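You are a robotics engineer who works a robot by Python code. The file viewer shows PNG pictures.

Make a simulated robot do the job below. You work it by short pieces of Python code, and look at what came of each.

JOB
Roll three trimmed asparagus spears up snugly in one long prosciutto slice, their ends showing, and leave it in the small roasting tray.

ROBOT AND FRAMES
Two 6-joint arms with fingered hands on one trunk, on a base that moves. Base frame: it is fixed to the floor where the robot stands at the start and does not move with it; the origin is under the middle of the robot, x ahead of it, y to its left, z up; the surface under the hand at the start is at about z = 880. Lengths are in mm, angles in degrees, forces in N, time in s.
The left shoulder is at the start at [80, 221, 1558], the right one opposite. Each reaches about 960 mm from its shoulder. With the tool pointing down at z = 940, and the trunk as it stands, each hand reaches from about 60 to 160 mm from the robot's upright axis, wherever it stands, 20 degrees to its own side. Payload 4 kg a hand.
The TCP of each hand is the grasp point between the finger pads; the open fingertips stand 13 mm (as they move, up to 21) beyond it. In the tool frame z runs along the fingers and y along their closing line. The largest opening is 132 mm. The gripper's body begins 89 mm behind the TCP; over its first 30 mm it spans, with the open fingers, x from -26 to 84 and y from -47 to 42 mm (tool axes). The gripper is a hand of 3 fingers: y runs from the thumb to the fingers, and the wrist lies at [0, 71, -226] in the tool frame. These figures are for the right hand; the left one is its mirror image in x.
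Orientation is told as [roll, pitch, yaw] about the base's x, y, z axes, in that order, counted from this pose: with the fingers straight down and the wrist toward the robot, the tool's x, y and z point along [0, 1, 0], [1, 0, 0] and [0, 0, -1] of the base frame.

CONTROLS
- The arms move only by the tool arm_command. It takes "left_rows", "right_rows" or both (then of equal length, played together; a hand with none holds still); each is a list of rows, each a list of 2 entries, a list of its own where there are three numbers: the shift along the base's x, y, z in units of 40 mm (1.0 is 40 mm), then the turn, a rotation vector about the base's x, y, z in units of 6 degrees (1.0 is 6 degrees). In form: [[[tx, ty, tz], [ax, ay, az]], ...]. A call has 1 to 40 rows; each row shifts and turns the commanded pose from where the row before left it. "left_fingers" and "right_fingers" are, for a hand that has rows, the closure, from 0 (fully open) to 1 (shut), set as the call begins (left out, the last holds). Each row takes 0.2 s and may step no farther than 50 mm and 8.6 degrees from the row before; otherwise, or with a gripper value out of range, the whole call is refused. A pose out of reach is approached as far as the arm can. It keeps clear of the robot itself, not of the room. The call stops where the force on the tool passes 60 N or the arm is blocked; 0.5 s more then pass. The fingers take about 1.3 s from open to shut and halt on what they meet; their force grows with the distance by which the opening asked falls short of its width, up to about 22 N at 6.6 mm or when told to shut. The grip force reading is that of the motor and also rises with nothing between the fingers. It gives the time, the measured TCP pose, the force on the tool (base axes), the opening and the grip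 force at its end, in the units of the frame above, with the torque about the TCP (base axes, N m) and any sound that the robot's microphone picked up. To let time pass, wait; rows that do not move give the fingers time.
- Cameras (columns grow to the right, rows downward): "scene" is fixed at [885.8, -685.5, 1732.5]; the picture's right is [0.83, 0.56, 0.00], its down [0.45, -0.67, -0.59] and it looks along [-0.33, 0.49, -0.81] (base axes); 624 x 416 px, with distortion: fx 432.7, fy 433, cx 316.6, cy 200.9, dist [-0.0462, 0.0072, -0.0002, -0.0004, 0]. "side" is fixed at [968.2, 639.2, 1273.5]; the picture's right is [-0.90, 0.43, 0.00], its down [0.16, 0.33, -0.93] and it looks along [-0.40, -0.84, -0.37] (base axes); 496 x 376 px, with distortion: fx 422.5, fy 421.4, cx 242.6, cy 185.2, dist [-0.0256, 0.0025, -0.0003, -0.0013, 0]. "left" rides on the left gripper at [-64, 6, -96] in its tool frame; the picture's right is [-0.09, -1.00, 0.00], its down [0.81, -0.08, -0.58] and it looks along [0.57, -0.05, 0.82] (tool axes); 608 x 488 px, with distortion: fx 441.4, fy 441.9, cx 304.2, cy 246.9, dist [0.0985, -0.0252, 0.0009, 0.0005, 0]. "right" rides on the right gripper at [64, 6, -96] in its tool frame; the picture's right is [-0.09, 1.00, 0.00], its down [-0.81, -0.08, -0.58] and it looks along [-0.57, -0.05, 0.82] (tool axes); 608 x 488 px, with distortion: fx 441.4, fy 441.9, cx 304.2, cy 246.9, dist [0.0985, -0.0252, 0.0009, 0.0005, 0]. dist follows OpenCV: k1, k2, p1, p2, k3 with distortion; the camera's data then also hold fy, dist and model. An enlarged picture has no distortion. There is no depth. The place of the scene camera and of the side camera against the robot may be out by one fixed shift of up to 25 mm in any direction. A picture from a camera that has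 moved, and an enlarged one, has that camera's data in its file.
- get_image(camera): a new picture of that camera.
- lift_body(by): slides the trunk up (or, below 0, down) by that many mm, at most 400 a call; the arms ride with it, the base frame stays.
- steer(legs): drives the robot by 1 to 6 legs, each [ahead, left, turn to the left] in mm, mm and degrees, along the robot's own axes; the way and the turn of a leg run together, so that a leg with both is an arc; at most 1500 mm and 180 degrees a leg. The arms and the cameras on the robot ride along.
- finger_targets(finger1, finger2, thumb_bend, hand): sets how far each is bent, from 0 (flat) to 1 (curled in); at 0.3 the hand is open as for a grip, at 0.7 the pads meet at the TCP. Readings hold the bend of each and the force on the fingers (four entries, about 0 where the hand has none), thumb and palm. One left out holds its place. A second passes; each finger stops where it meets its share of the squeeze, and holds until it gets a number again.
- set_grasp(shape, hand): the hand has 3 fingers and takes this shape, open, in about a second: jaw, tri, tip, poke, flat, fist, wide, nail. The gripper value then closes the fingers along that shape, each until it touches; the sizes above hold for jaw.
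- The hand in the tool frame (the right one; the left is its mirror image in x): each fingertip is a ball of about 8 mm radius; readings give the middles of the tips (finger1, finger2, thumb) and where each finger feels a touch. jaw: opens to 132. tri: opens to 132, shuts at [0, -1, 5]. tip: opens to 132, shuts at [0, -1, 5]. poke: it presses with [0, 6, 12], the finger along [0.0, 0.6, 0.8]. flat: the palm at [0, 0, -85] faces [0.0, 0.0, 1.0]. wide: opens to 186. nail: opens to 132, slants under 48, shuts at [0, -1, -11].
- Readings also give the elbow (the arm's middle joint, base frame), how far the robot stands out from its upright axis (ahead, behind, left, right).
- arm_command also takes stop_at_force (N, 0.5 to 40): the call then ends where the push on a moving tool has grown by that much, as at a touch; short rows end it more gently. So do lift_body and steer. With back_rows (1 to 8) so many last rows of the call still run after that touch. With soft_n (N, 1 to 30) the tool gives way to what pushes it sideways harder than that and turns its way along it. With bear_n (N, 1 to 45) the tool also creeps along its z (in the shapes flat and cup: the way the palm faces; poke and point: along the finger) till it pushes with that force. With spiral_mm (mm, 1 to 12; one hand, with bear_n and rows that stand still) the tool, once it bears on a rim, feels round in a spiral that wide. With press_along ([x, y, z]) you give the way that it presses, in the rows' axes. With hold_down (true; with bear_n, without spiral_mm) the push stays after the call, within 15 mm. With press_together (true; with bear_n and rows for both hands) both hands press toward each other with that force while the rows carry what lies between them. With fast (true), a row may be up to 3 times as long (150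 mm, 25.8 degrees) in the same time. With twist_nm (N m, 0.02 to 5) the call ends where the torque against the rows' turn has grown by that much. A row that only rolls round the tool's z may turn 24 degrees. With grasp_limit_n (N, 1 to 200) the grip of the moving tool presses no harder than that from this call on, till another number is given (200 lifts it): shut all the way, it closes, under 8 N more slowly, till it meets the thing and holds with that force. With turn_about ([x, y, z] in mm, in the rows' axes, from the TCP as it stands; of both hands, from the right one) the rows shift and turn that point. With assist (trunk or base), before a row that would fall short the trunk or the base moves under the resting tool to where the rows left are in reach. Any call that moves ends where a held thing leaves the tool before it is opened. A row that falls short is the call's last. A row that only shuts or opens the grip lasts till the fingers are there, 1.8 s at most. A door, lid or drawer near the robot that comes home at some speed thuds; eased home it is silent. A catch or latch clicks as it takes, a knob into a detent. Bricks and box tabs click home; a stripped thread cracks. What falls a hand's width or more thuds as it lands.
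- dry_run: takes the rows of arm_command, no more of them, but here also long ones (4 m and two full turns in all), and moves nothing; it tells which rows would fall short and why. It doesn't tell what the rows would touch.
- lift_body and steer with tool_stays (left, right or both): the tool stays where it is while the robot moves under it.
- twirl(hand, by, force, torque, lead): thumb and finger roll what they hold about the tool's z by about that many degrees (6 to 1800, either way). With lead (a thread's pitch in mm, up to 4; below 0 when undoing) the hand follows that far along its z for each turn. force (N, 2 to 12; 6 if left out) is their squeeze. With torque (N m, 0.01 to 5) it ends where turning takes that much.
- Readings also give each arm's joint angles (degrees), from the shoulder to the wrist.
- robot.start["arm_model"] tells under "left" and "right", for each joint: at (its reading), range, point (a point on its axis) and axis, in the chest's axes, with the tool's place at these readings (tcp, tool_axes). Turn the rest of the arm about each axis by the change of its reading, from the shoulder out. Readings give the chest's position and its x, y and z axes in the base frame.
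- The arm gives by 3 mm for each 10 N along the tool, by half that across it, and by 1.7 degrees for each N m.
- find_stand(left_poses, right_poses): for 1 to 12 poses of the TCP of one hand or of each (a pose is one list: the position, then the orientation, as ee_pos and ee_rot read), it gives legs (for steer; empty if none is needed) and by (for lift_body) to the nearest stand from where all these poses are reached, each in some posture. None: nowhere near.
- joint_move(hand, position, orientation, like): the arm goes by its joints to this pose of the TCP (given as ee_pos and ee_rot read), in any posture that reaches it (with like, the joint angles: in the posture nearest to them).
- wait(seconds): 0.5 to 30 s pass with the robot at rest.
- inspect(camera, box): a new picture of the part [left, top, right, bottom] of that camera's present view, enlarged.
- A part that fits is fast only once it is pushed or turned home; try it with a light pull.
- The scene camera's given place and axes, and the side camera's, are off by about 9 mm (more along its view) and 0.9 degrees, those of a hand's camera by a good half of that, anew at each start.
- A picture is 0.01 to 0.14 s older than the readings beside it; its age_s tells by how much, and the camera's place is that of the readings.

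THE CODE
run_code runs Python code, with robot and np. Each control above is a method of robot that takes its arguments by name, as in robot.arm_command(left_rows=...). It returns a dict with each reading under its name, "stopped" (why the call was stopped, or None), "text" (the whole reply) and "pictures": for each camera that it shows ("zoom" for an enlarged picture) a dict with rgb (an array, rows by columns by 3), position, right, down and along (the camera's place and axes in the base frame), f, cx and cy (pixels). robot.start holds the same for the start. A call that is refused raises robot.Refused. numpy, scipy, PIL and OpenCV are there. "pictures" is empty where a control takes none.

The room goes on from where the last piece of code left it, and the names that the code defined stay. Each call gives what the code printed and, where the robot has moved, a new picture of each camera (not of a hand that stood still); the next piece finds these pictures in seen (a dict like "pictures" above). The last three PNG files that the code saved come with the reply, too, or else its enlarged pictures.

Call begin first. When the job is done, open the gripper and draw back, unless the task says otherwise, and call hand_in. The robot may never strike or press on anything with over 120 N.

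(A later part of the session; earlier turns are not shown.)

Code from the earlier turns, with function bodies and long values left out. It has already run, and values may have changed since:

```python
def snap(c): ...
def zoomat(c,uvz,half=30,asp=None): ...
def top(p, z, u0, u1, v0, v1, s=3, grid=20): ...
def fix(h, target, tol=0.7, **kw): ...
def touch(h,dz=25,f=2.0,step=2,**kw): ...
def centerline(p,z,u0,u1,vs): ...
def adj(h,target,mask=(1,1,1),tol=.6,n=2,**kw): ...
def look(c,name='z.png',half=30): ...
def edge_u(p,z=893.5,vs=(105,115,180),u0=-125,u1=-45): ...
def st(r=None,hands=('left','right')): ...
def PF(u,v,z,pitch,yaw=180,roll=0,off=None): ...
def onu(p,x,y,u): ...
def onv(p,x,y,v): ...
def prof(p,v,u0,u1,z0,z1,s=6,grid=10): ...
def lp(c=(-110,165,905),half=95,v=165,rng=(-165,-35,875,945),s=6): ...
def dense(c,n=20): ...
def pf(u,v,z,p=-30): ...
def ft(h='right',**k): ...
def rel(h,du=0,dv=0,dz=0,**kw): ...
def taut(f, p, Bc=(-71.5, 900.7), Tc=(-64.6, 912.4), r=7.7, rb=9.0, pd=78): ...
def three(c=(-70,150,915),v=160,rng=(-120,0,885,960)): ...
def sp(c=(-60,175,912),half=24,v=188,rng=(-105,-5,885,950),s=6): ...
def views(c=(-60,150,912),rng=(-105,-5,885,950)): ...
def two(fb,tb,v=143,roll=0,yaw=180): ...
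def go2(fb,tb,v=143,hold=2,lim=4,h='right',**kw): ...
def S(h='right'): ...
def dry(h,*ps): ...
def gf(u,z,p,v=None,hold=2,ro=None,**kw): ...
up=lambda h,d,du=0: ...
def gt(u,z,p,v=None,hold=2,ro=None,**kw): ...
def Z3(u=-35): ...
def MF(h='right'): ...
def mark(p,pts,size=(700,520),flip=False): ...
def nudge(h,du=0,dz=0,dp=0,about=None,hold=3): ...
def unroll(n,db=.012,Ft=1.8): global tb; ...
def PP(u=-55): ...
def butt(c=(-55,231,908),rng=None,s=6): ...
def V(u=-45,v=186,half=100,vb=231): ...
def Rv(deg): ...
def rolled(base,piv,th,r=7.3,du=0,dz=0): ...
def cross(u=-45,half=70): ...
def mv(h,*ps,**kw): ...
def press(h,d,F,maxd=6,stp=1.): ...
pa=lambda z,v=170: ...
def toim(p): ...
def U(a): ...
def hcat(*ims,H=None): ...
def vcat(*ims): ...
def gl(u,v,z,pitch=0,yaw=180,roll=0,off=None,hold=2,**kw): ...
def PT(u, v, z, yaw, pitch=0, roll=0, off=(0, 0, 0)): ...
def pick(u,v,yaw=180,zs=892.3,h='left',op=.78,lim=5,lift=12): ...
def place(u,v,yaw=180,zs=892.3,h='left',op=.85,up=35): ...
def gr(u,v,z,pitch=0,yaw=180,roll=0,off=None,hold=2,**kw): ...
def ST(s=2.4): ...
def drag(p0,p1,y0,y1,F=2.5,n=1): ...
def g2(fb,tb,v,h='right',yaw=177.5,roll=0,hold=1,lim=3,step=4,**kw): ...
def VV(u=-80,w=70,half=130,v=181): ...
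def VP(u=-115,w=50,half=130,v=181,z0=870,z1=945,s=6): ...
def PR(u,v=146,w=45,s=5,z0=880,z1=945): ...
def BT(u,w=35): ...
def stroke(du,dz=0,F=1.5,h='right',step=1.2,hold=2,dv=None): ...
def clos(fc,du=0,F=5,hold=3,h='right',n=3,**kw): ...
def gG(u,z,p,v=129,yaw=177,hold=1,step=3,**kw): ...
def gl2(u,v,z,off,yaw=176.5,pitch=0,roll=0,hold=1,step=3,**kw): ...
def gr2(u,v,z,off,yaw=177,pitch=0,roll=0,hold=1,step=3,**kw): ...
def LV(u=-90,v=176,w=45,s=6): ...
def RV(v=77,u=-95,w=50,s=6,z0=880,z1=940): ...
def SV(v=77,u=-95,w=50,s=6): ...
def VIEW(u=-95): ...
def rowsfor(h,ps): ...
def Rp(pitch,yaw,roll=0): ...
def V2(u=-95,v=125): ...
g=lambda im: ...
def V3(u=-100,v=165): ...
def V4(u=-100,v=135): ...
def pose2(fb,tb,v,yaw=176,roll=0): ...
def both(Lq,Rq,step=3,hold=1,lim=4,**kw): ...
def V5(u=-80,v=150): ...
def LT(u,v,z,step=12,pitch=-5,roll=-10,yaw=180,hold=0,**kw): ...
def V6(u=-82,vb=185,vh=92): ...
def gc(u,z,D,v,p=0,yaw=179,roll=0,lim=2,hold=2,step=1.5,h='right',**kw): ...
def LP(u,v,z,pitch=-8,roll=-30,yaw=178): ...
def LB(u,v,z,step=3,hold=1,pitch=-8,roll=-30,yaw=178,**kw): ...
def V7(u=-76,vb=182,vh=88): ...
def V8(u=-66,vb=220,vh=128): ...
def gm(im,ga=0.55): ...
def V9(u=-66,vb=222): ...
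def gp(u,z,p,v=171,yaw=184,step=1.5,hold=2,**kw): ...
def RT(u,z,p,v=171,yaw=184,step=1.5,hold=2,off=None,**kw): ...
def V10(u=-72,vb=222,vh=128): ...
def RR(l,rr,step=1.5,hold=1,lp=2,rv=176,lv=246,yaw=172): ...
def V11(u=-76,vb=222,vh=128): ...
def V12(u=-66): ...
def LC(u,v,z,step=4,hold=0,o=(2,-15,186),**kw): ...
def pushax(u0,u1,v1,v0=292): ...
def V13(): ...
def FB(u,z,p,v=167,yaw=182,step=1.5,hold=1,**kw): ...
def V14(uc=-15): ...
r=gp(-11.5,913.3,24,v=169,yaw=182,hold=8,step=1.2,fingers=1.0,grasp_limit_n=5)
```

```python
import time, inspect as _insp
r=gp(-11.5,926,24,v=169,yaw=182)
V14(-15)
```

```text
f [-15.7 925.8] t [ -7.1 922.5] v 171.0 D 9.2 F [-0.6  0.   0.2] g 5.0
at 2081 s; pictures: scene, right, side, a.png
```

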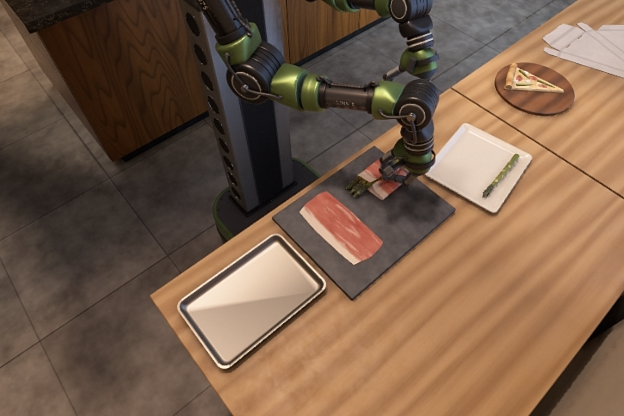

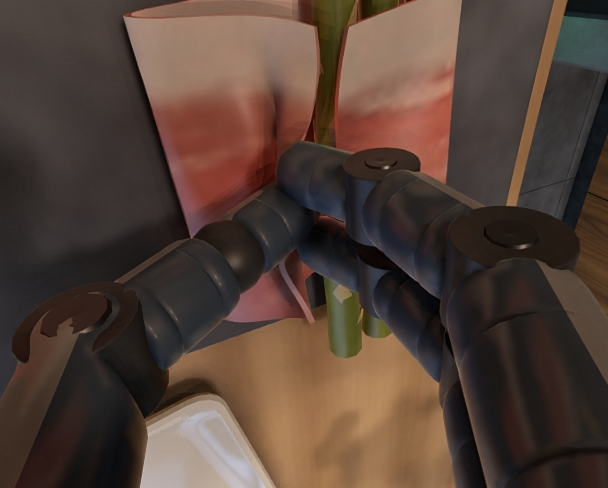

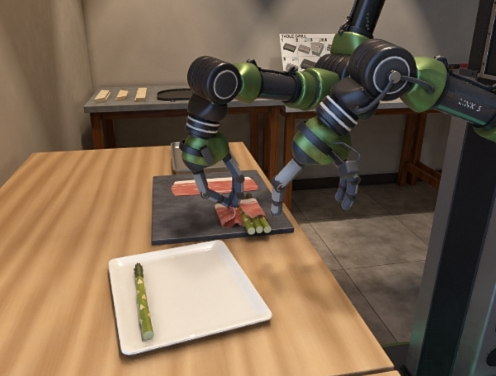

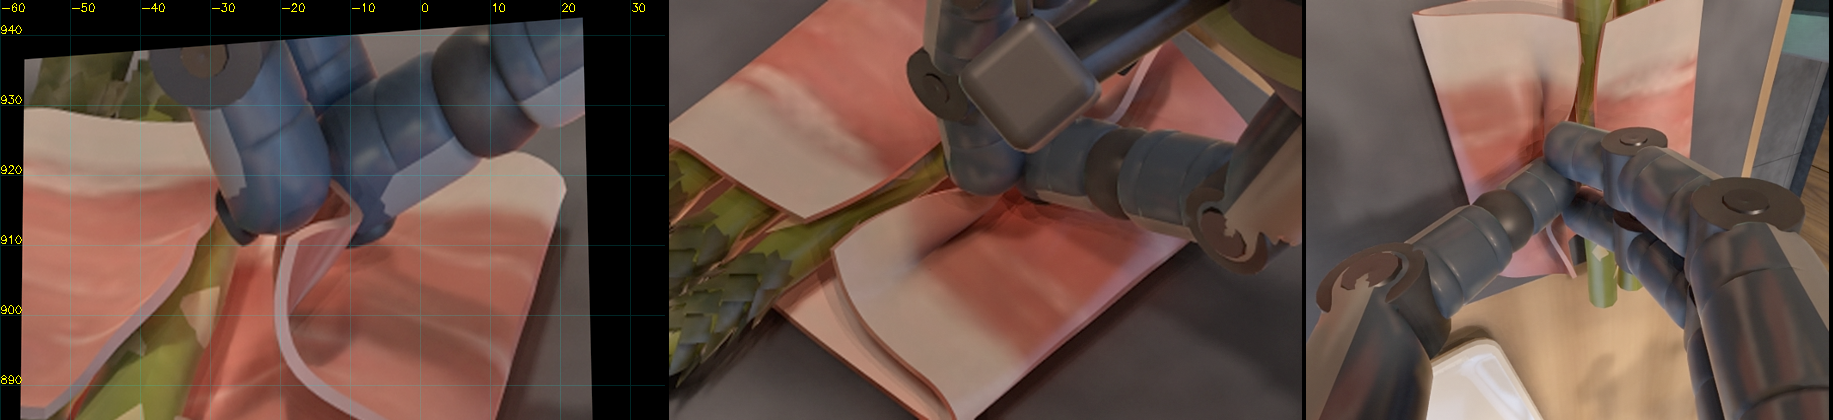

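```python
r=gp(-8,946,20,v=169,yaw=182,step=2)
def V15(uc=-20,zc=930):
    b_=zoomat('side',(uc,180,zc),36); c_=zoomat('scene',(uc,160,zc-10),40)
    hcat(prof(b_,190,uc-80,uc+80,880,1010,s=4),gm(c_['rgb'],.8),gm(snap('right')['rgb'],.7),H=460).save('a.png')
V15()
```

```text
f [-12.3 945.7] t [ -3.5 942.9] v 171.5 D 9.2 F [ 0.  -0.   0.2] g 4.5
at 2083 s; pictures: scene, right, side, a.png
```

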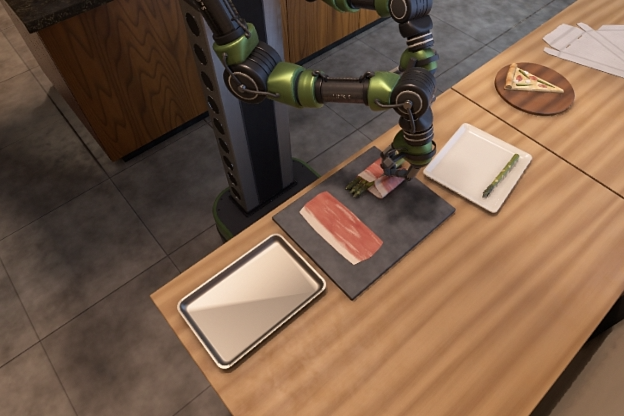

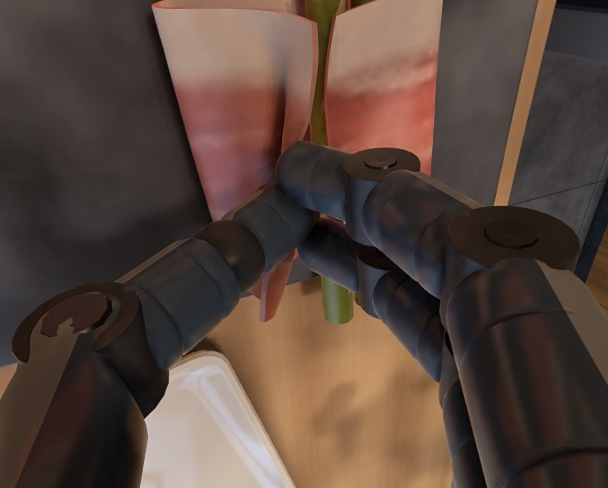

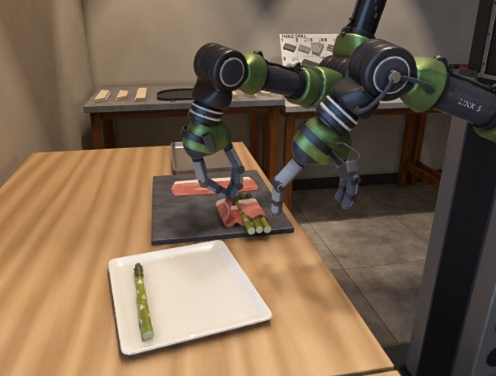

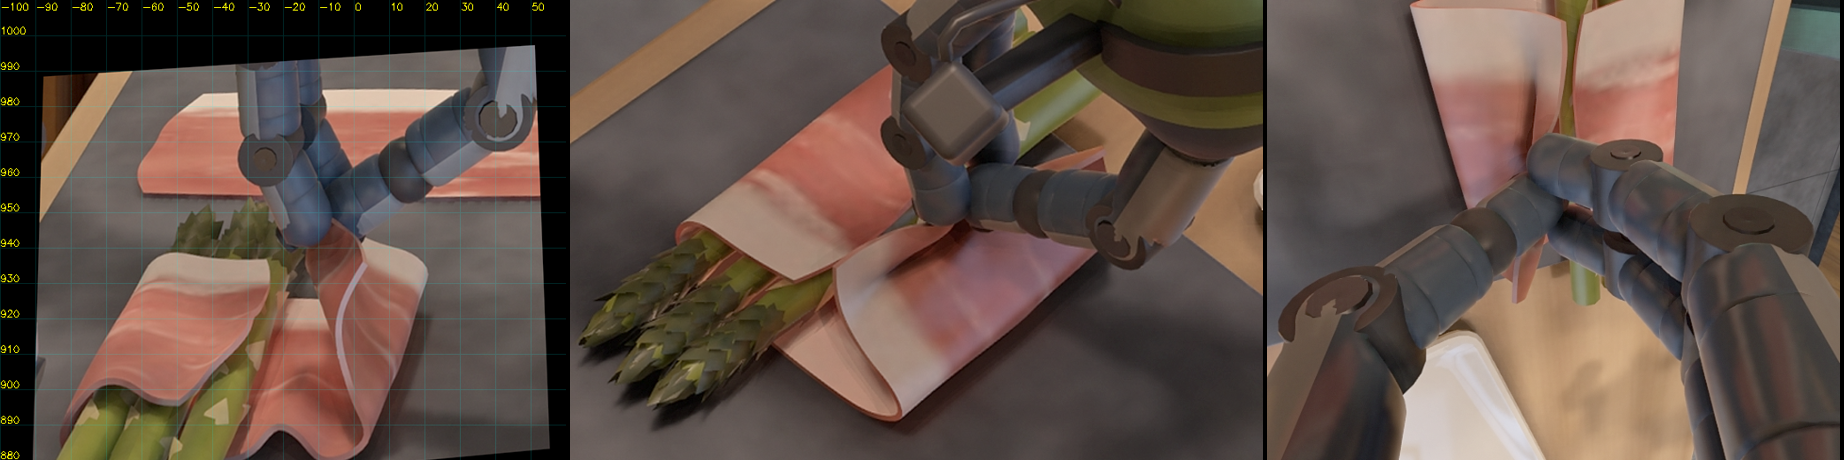

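```python
r=gp(-10,965,16,v=167,yaw=182,step=2)
r=gp(-16,982,10,v=166,yaw=182,step=2)
V15(-25,940)
```

```text
f [-14.5 962.8] t [ -5.5 960.7] v 168.3 D 9.2 F [-0.1  0.3  0. ] g 4.7 
f [-20.9 979.4] t [-11.7 978.3] v 167.4 D 9.2 F [-0.5 -0.2 -0. ] g 5.4
at 2088 s; pictures: scene, right, side, a.png
```

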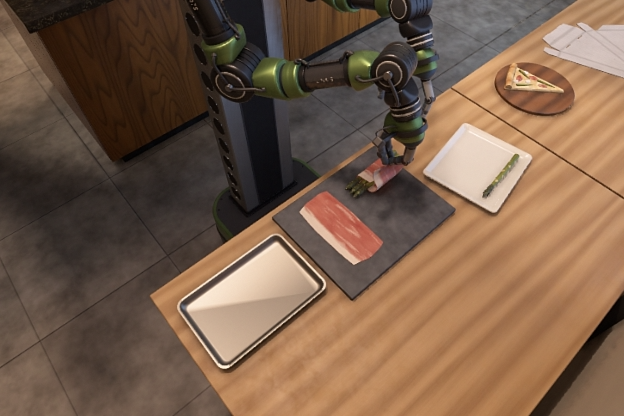

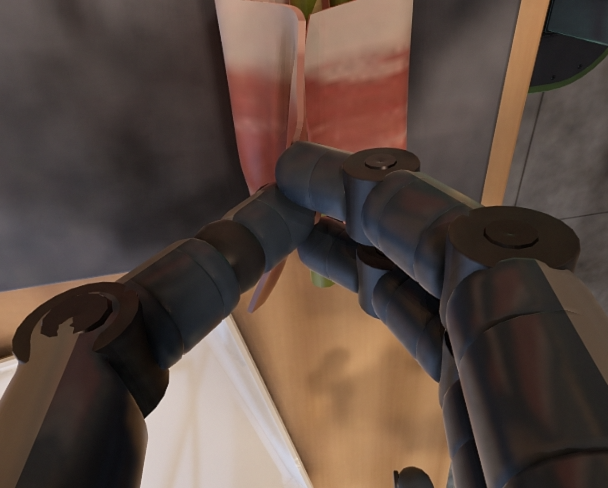

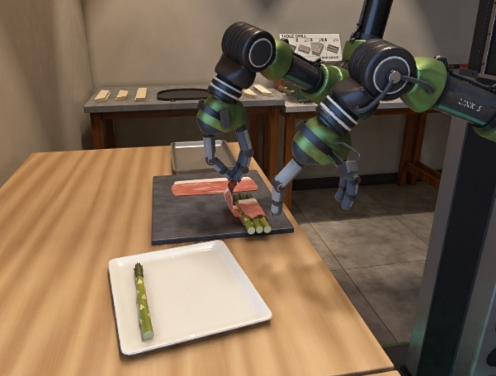

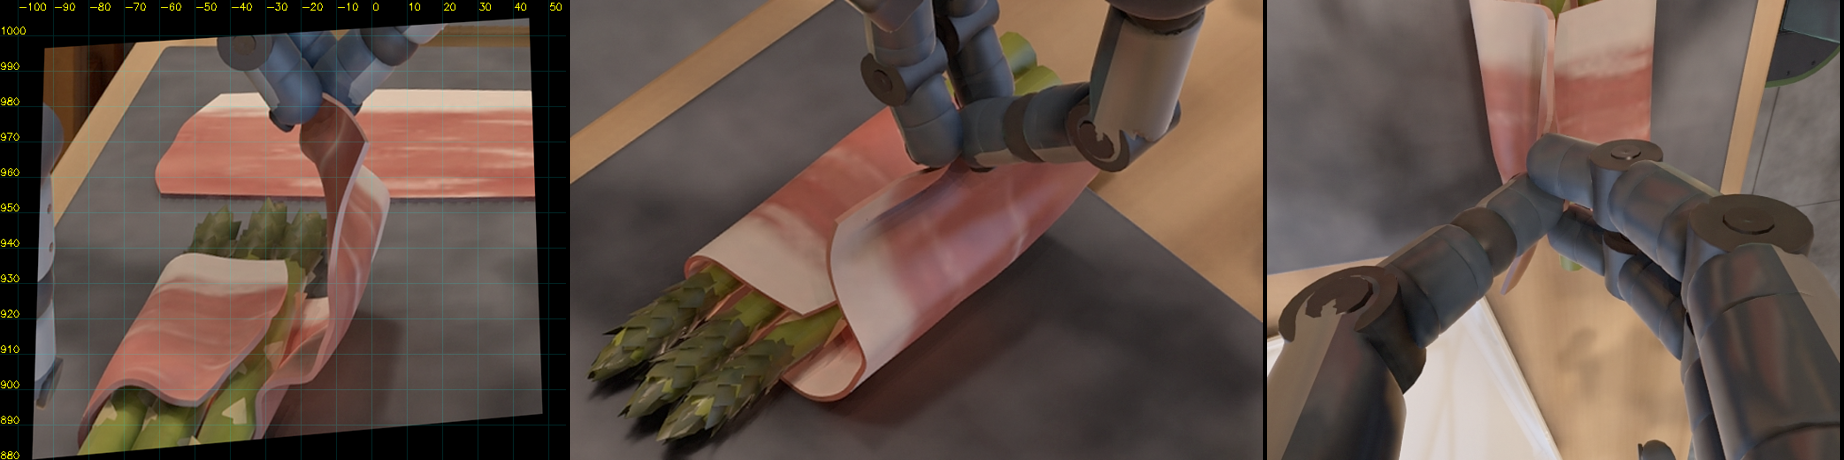

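```python
def V16(uc=-45,zc=915):
    b_=zoomat('side',(uc,235,zc),26); c_=zoomat('scene',(uc,150,905),34)
    hcat(prof(b_,240,uc-50,uc+50,880,960,s=6),gm(c_['rgb'],.8),gm(snap('right')['rgb'],.7),H=460).save('a.png')
r=gp(-26,990,5,v=166,yaw=182,step=1.5)
V16()
```

```text
f [-32.9 986.5] t [-23.7 986.2] v 167.1 D 9.2 F [-0.3  0.2 -0.1] g 4.6
at 2091 s; pictures: scene, right, side, a.png
```

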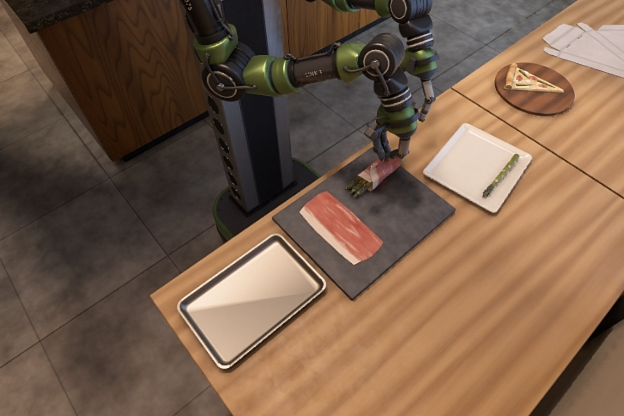

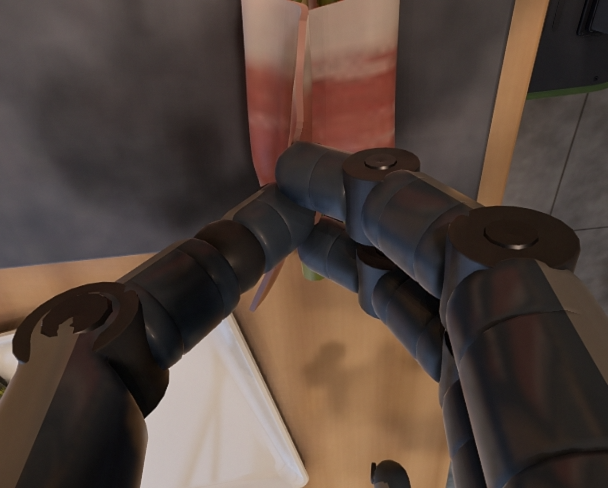

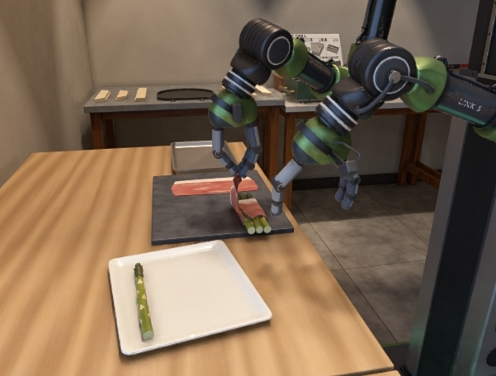

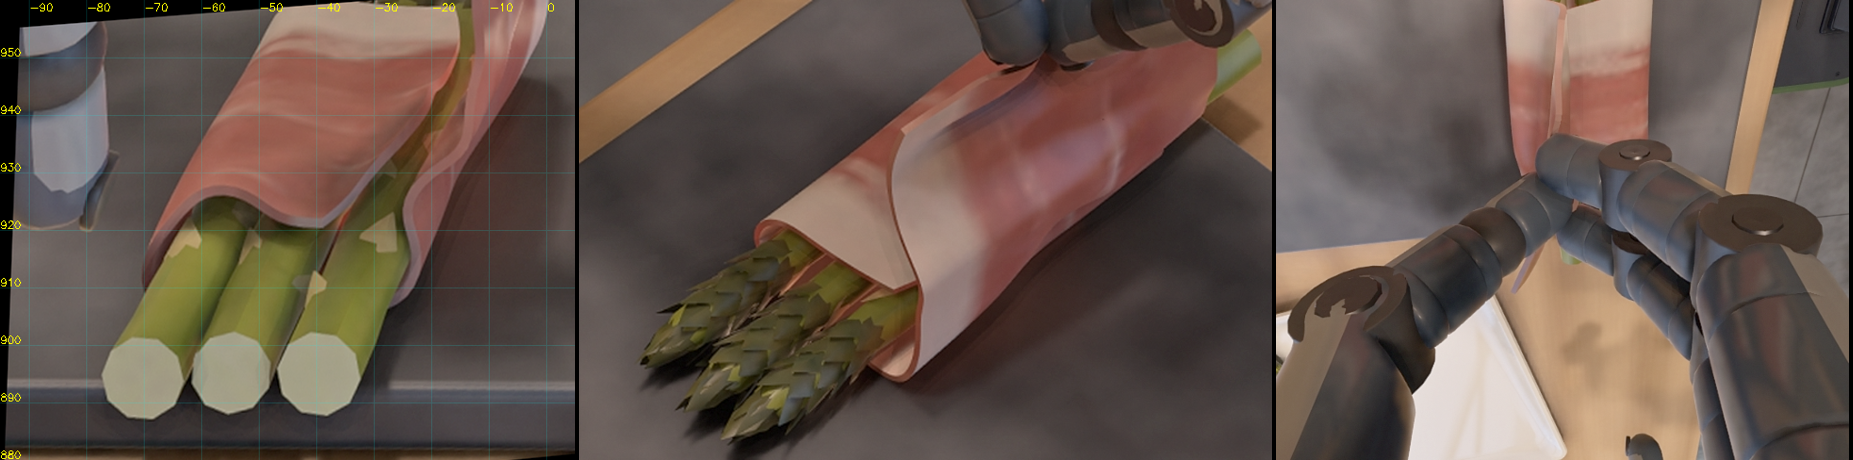

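```python
r=gp(-44,987,-3,v=166,yaw=182,step=1.5,hold=0)
r=gp(-62,978,-12,v=166,yaw=182,step=1.5)
V16()
```

```text
f [-48.  985.1] t [-38.9 986.1] v 167.2 D 9.2 F None g 5.1 
f [-66. 975.] t [-57.1 977.4] v 166.7 D 9.2 F [-0.3  0.1 -0. ] g 5.5
at 2097 s; pictures: scene, right, side, a.png
```

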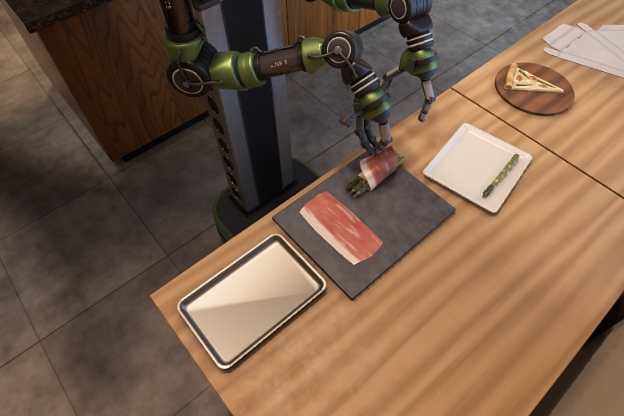

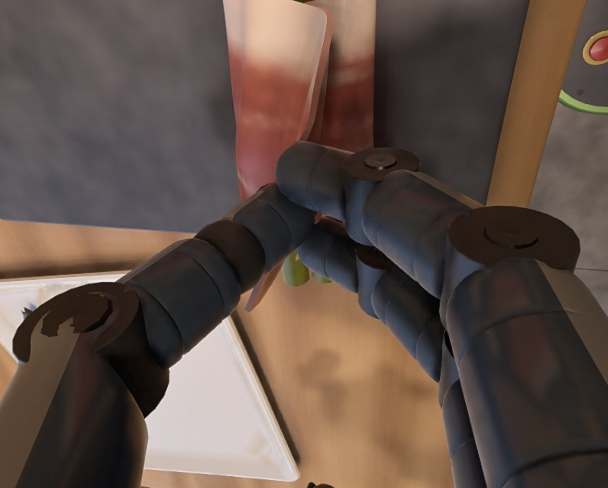

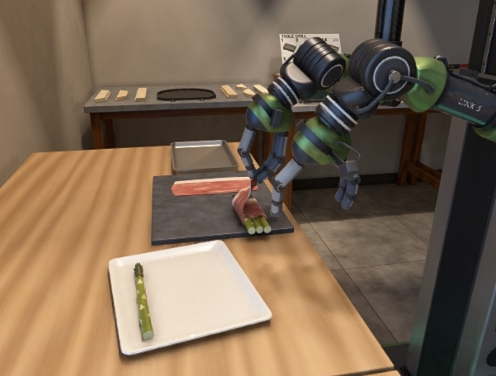

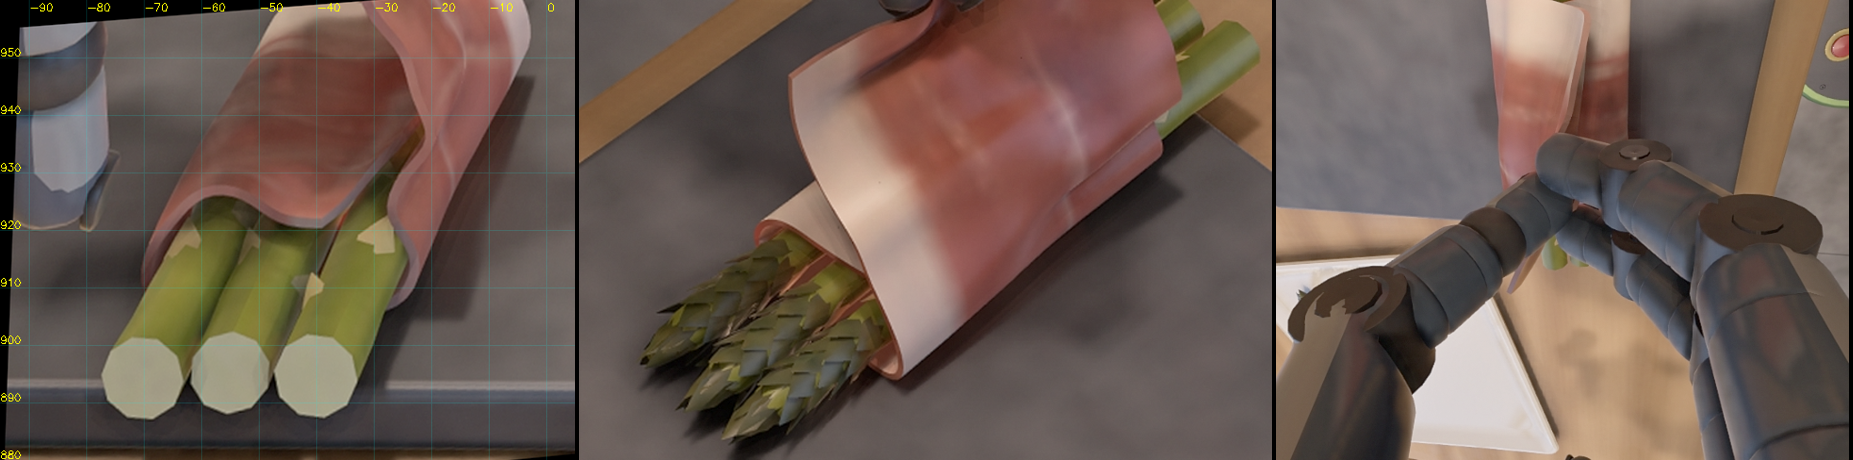

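```python
r=gp(-76,972,-18,v=166,yaw=182,step=1.5,hold=0)
r=gp(-89,960,-25,v=166,yaw=182,step=1.5)
V16(-52)
```

```text
f [-81.7 968. ] t [-74.9 971.7] v 165.4 D 7.7 F None g 5.1 
f [-93.3 957.2] t [-87.  961.6] v 166.4 D 7.7 F [-0.2 -0.1  0.2] g 5.0
at 2103 s; pictures: scene, right, side, a.png
```

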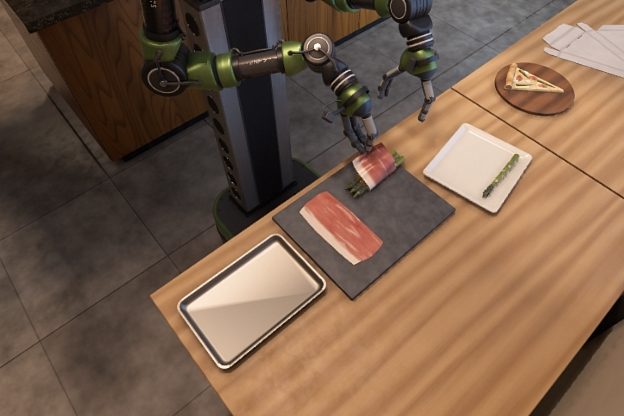

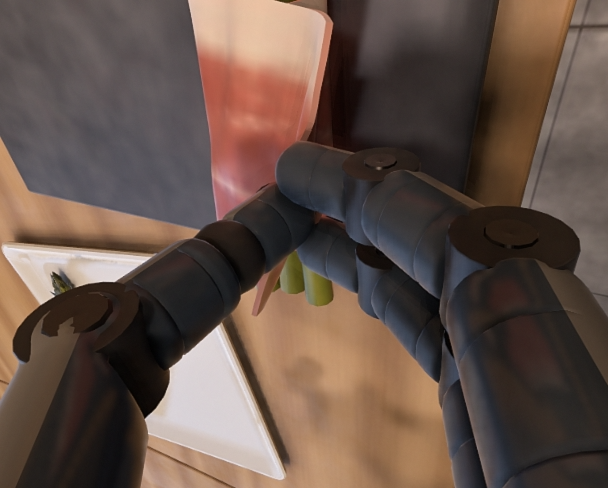

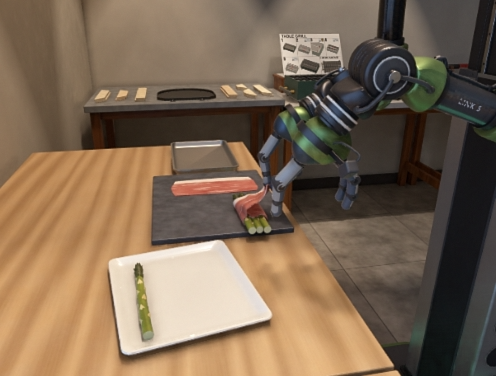

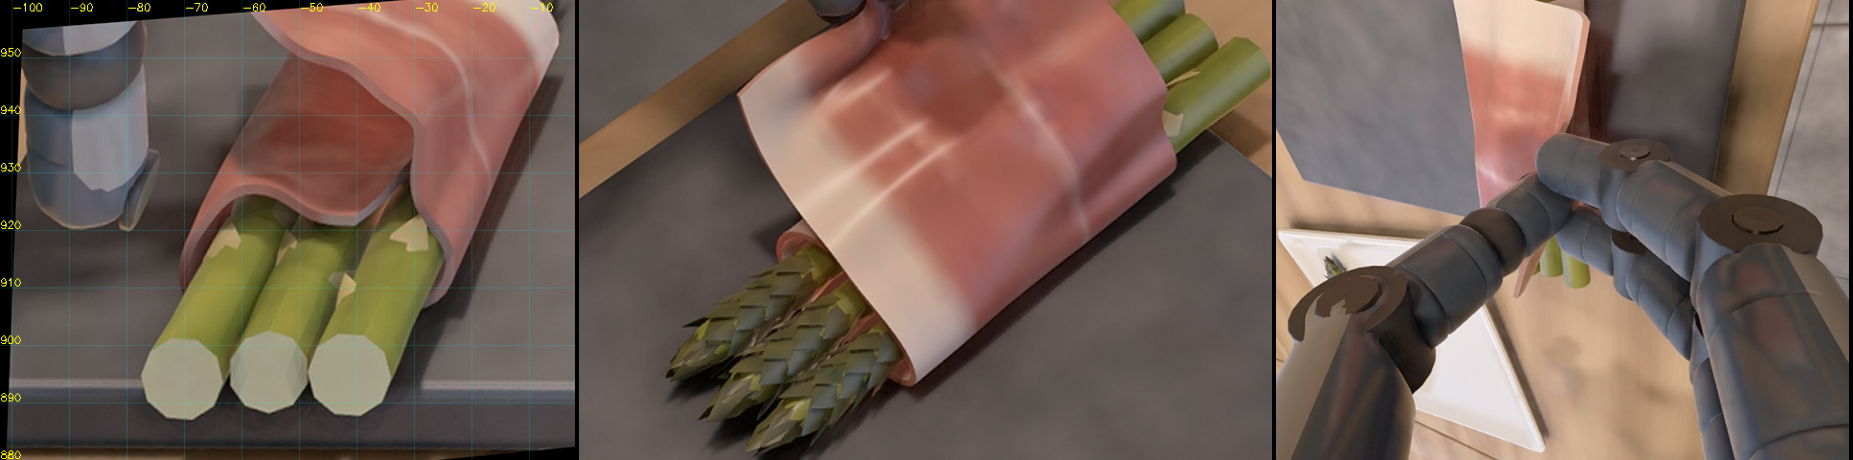

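```python
r=gp(-101,943,-30,v=166,yaw=182,step=1.5)
V16(-58)
```

```text
f [-105.1  939.4] t [-99.2 944.3] v 165.9 D 7.7 F [ 0.   0.6 -0.7] g 4.9
at 2107 s; pictures: scene, right, side, a.png
```

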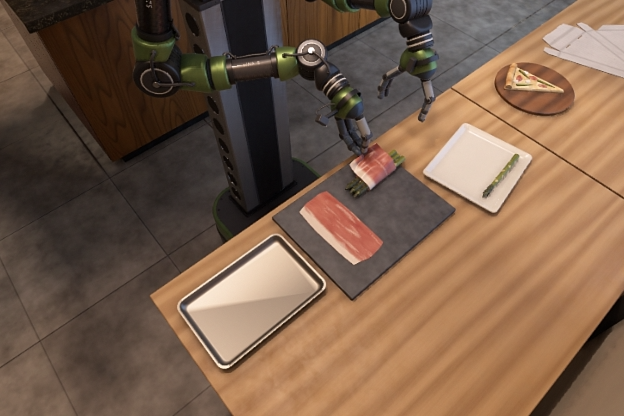

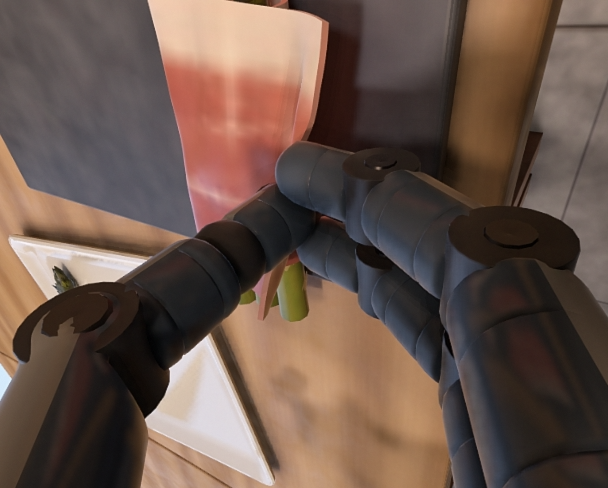

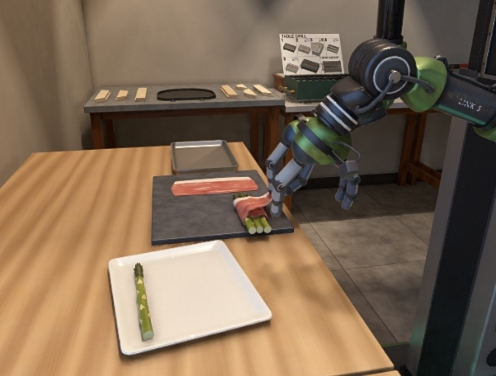

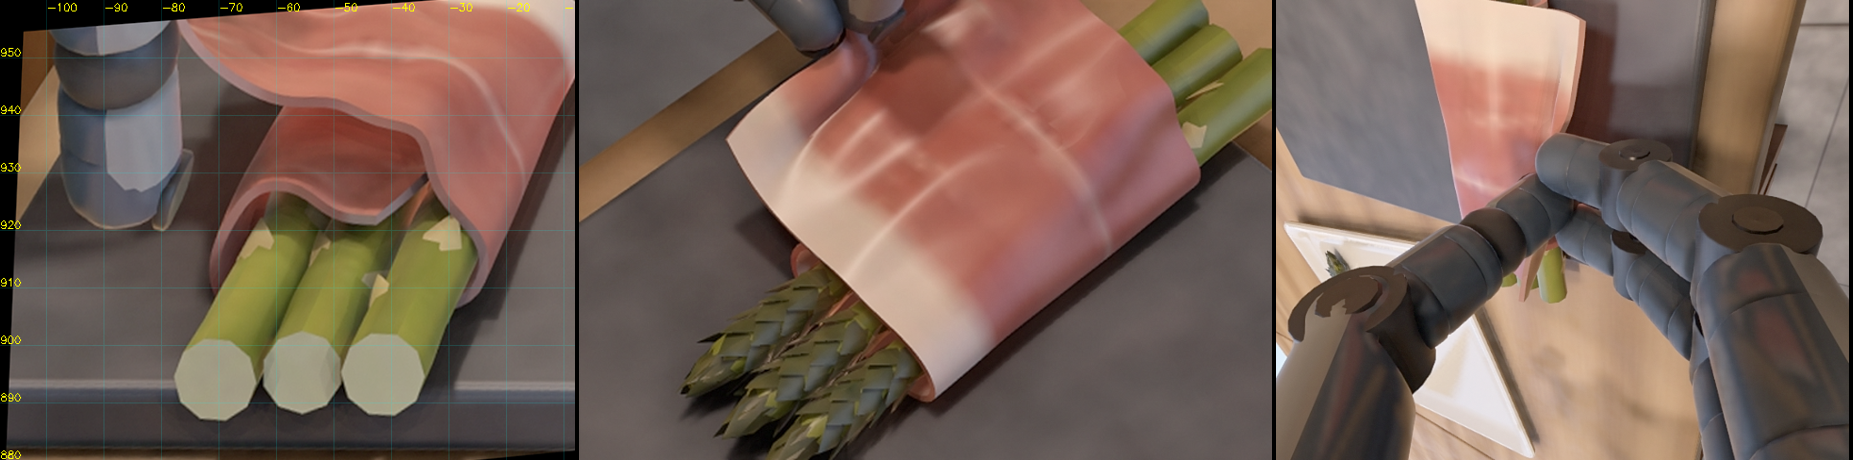

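```python
r=gp(-103.5,928,-28,v=166,yaw=182,step=1.5)
V16(-62)
```

```text
f [-108.3  925.7] t [-102.2  930.5] v 166.1 D 7.7 F [-0.3  0.1 -0.6] g 5.4
at 2109 s; pictures: scene, right, side, a.png
```

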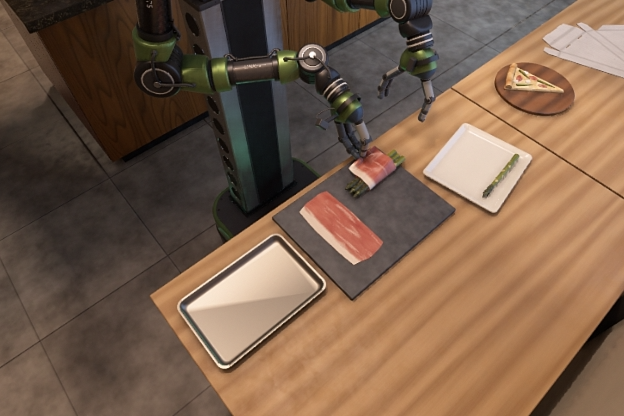

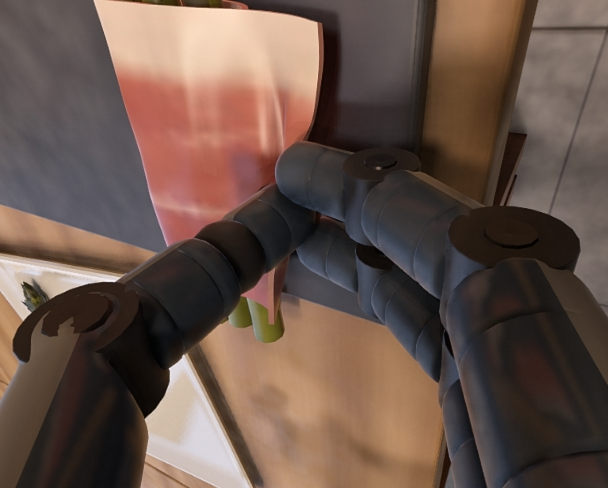

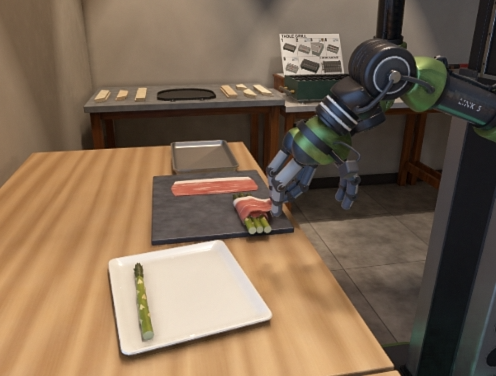

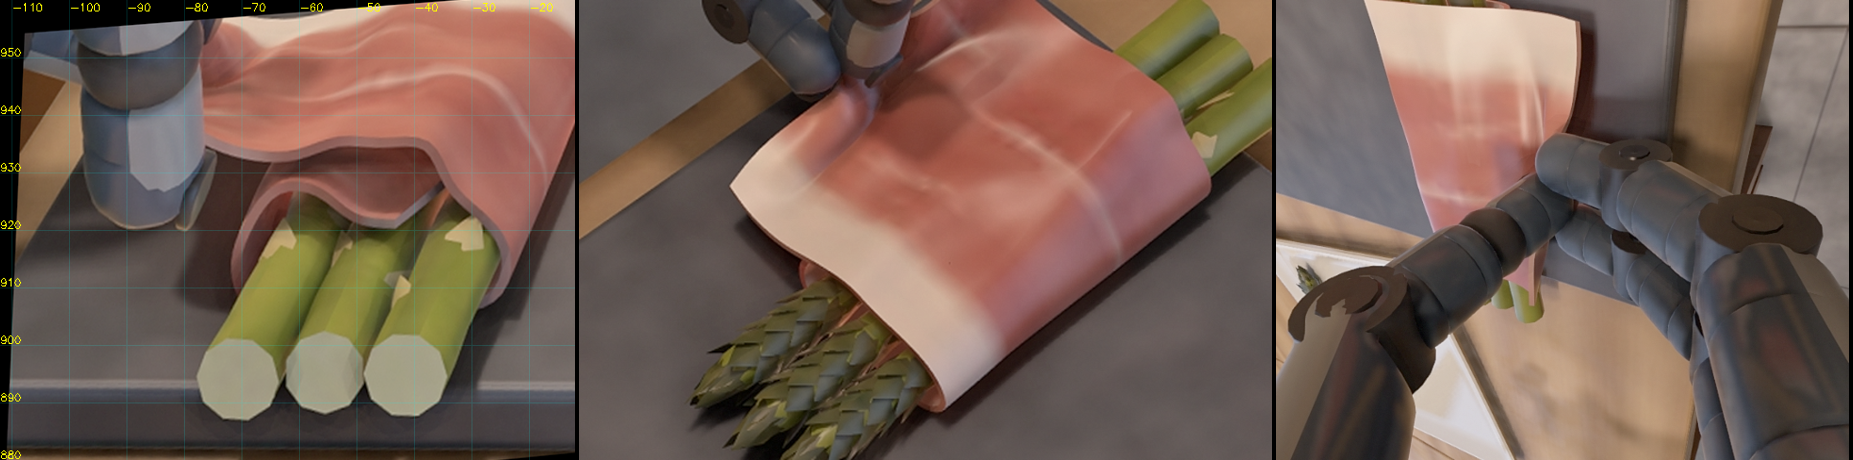

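```python
r=gp(-104,914,-20,v=166,yaw=182,step=1.5)
V16(-66)
```

```text
f [-109.2  909.7] t [-102.3  913.5] v 166.2 D 7.8 F [ 0.7 -0.2  0.4] g 4.6
at 2112 s; pictures: scene, right, side, a.png
```

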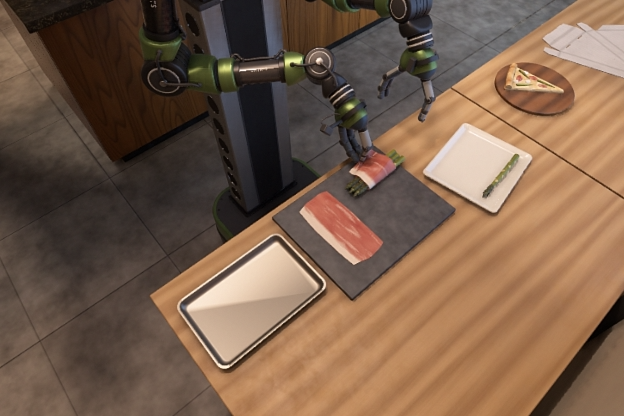

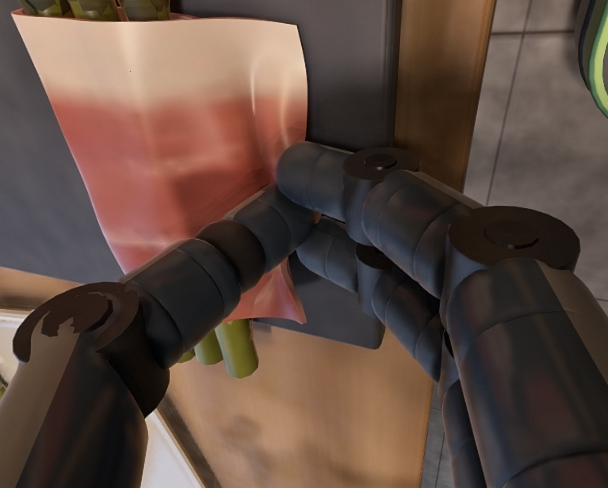

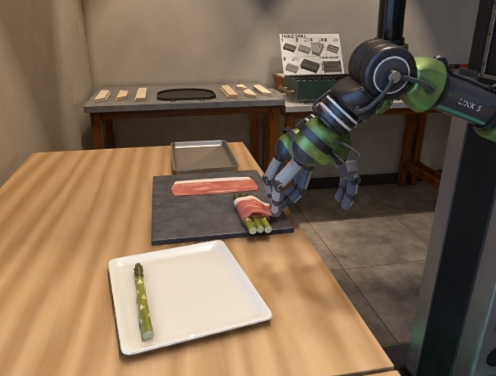

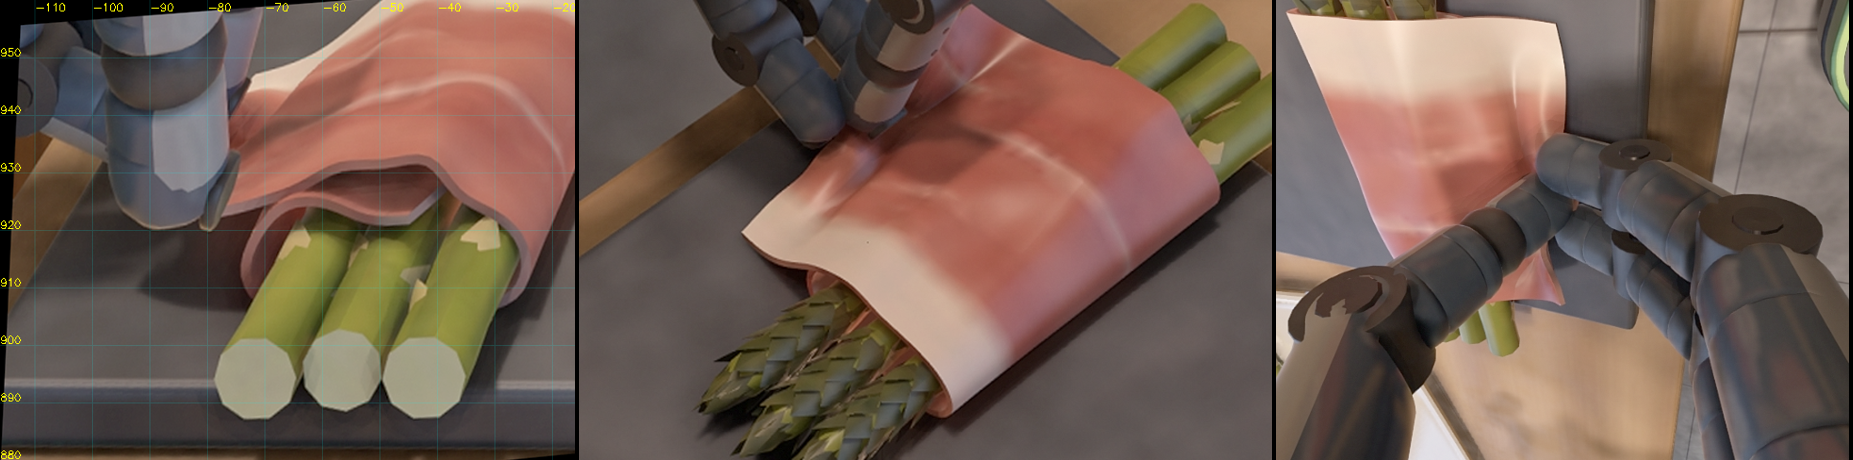

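```python
r=gp(-101,909,-16,v=166,yaw=182,step=1.5,hold=1)
r=gp(-106,909.5,-16,v=166,yaw=182,step=1.5,hold=3,fingers=0.88)
V16(-66)
```

```text
f [-107.2  906.2] t [-100.1  909.5] v 167.4 D 7.8 F None g 5.3 
f [-125.2  903.3] t [-92.1 914.5] v 166.3 D 35.0 F [-0.2  0.1  0.1] g 0.0
at 2114 s; pictures: scene, right, side, a.png
```

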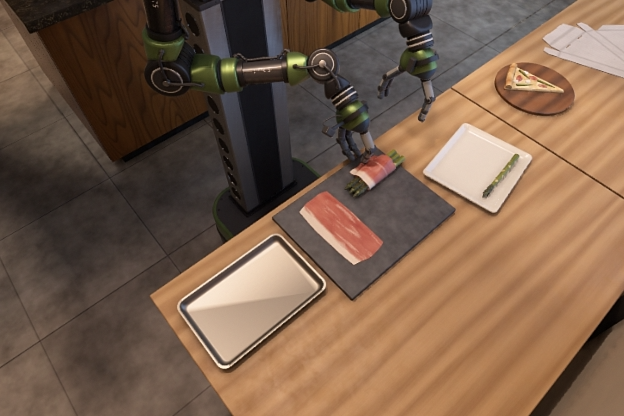

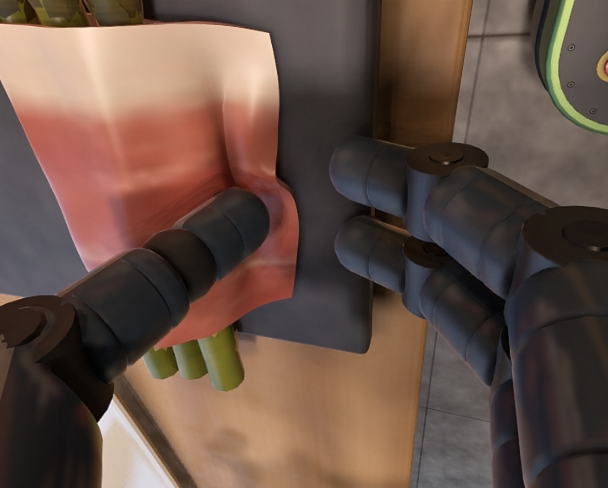

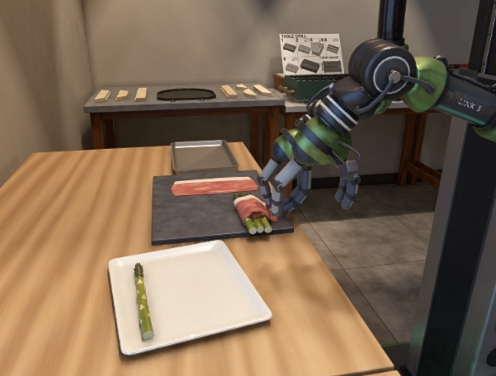

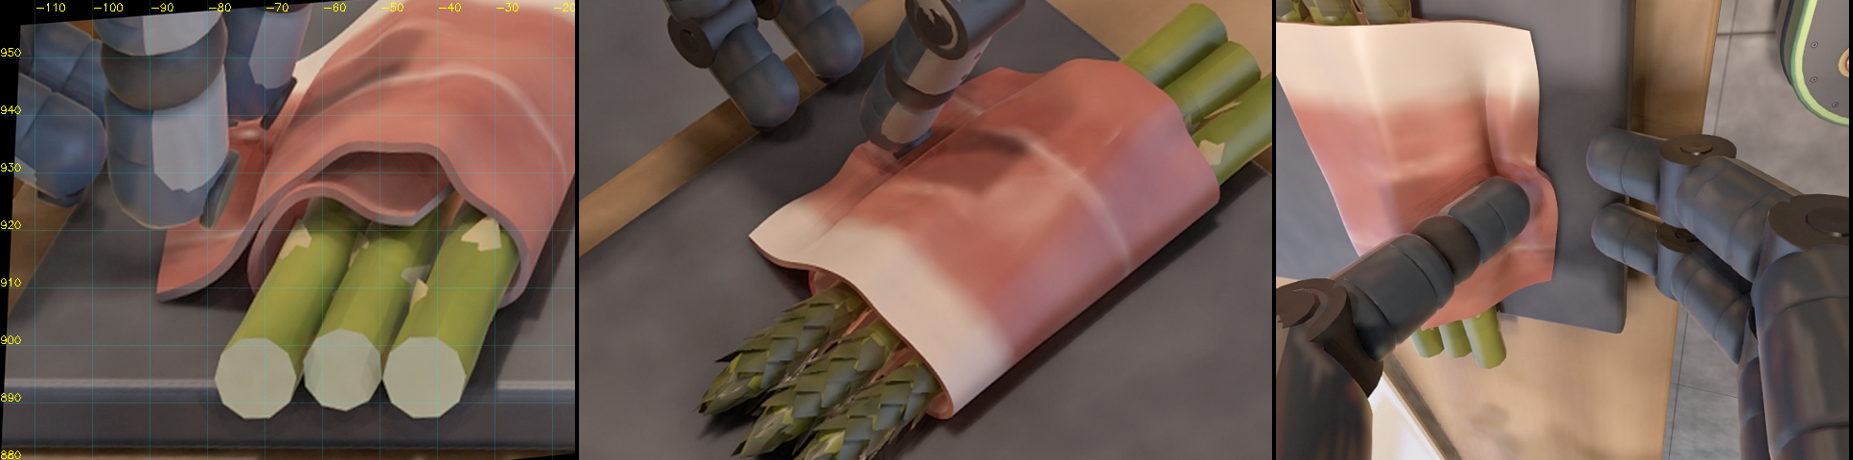

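```python
r=gp(-108,935,-16,v=166,yaw=182,step=3,hold=0)
r=gp(-100,985,-5,v=166,yaw=182,step=6,hold=1)
LC(-95,340,1010,step=8)
V12(-60)
```

```text
f [-126.6  928.4] t [-93.5 939.6] v 168.0 D 35.0 F None g 0.1 
f [-118.3  981.2] t [-83.7 986.1] v 168.5 D 35.0 F None g 0.1 
LB [ -97.5  338.8 1009.8] F [1.  0.9 0.6] FR [0.3 0.1 0.5]
at 2121 s; pictures: scene, right, left, side, b.png, a.png
```

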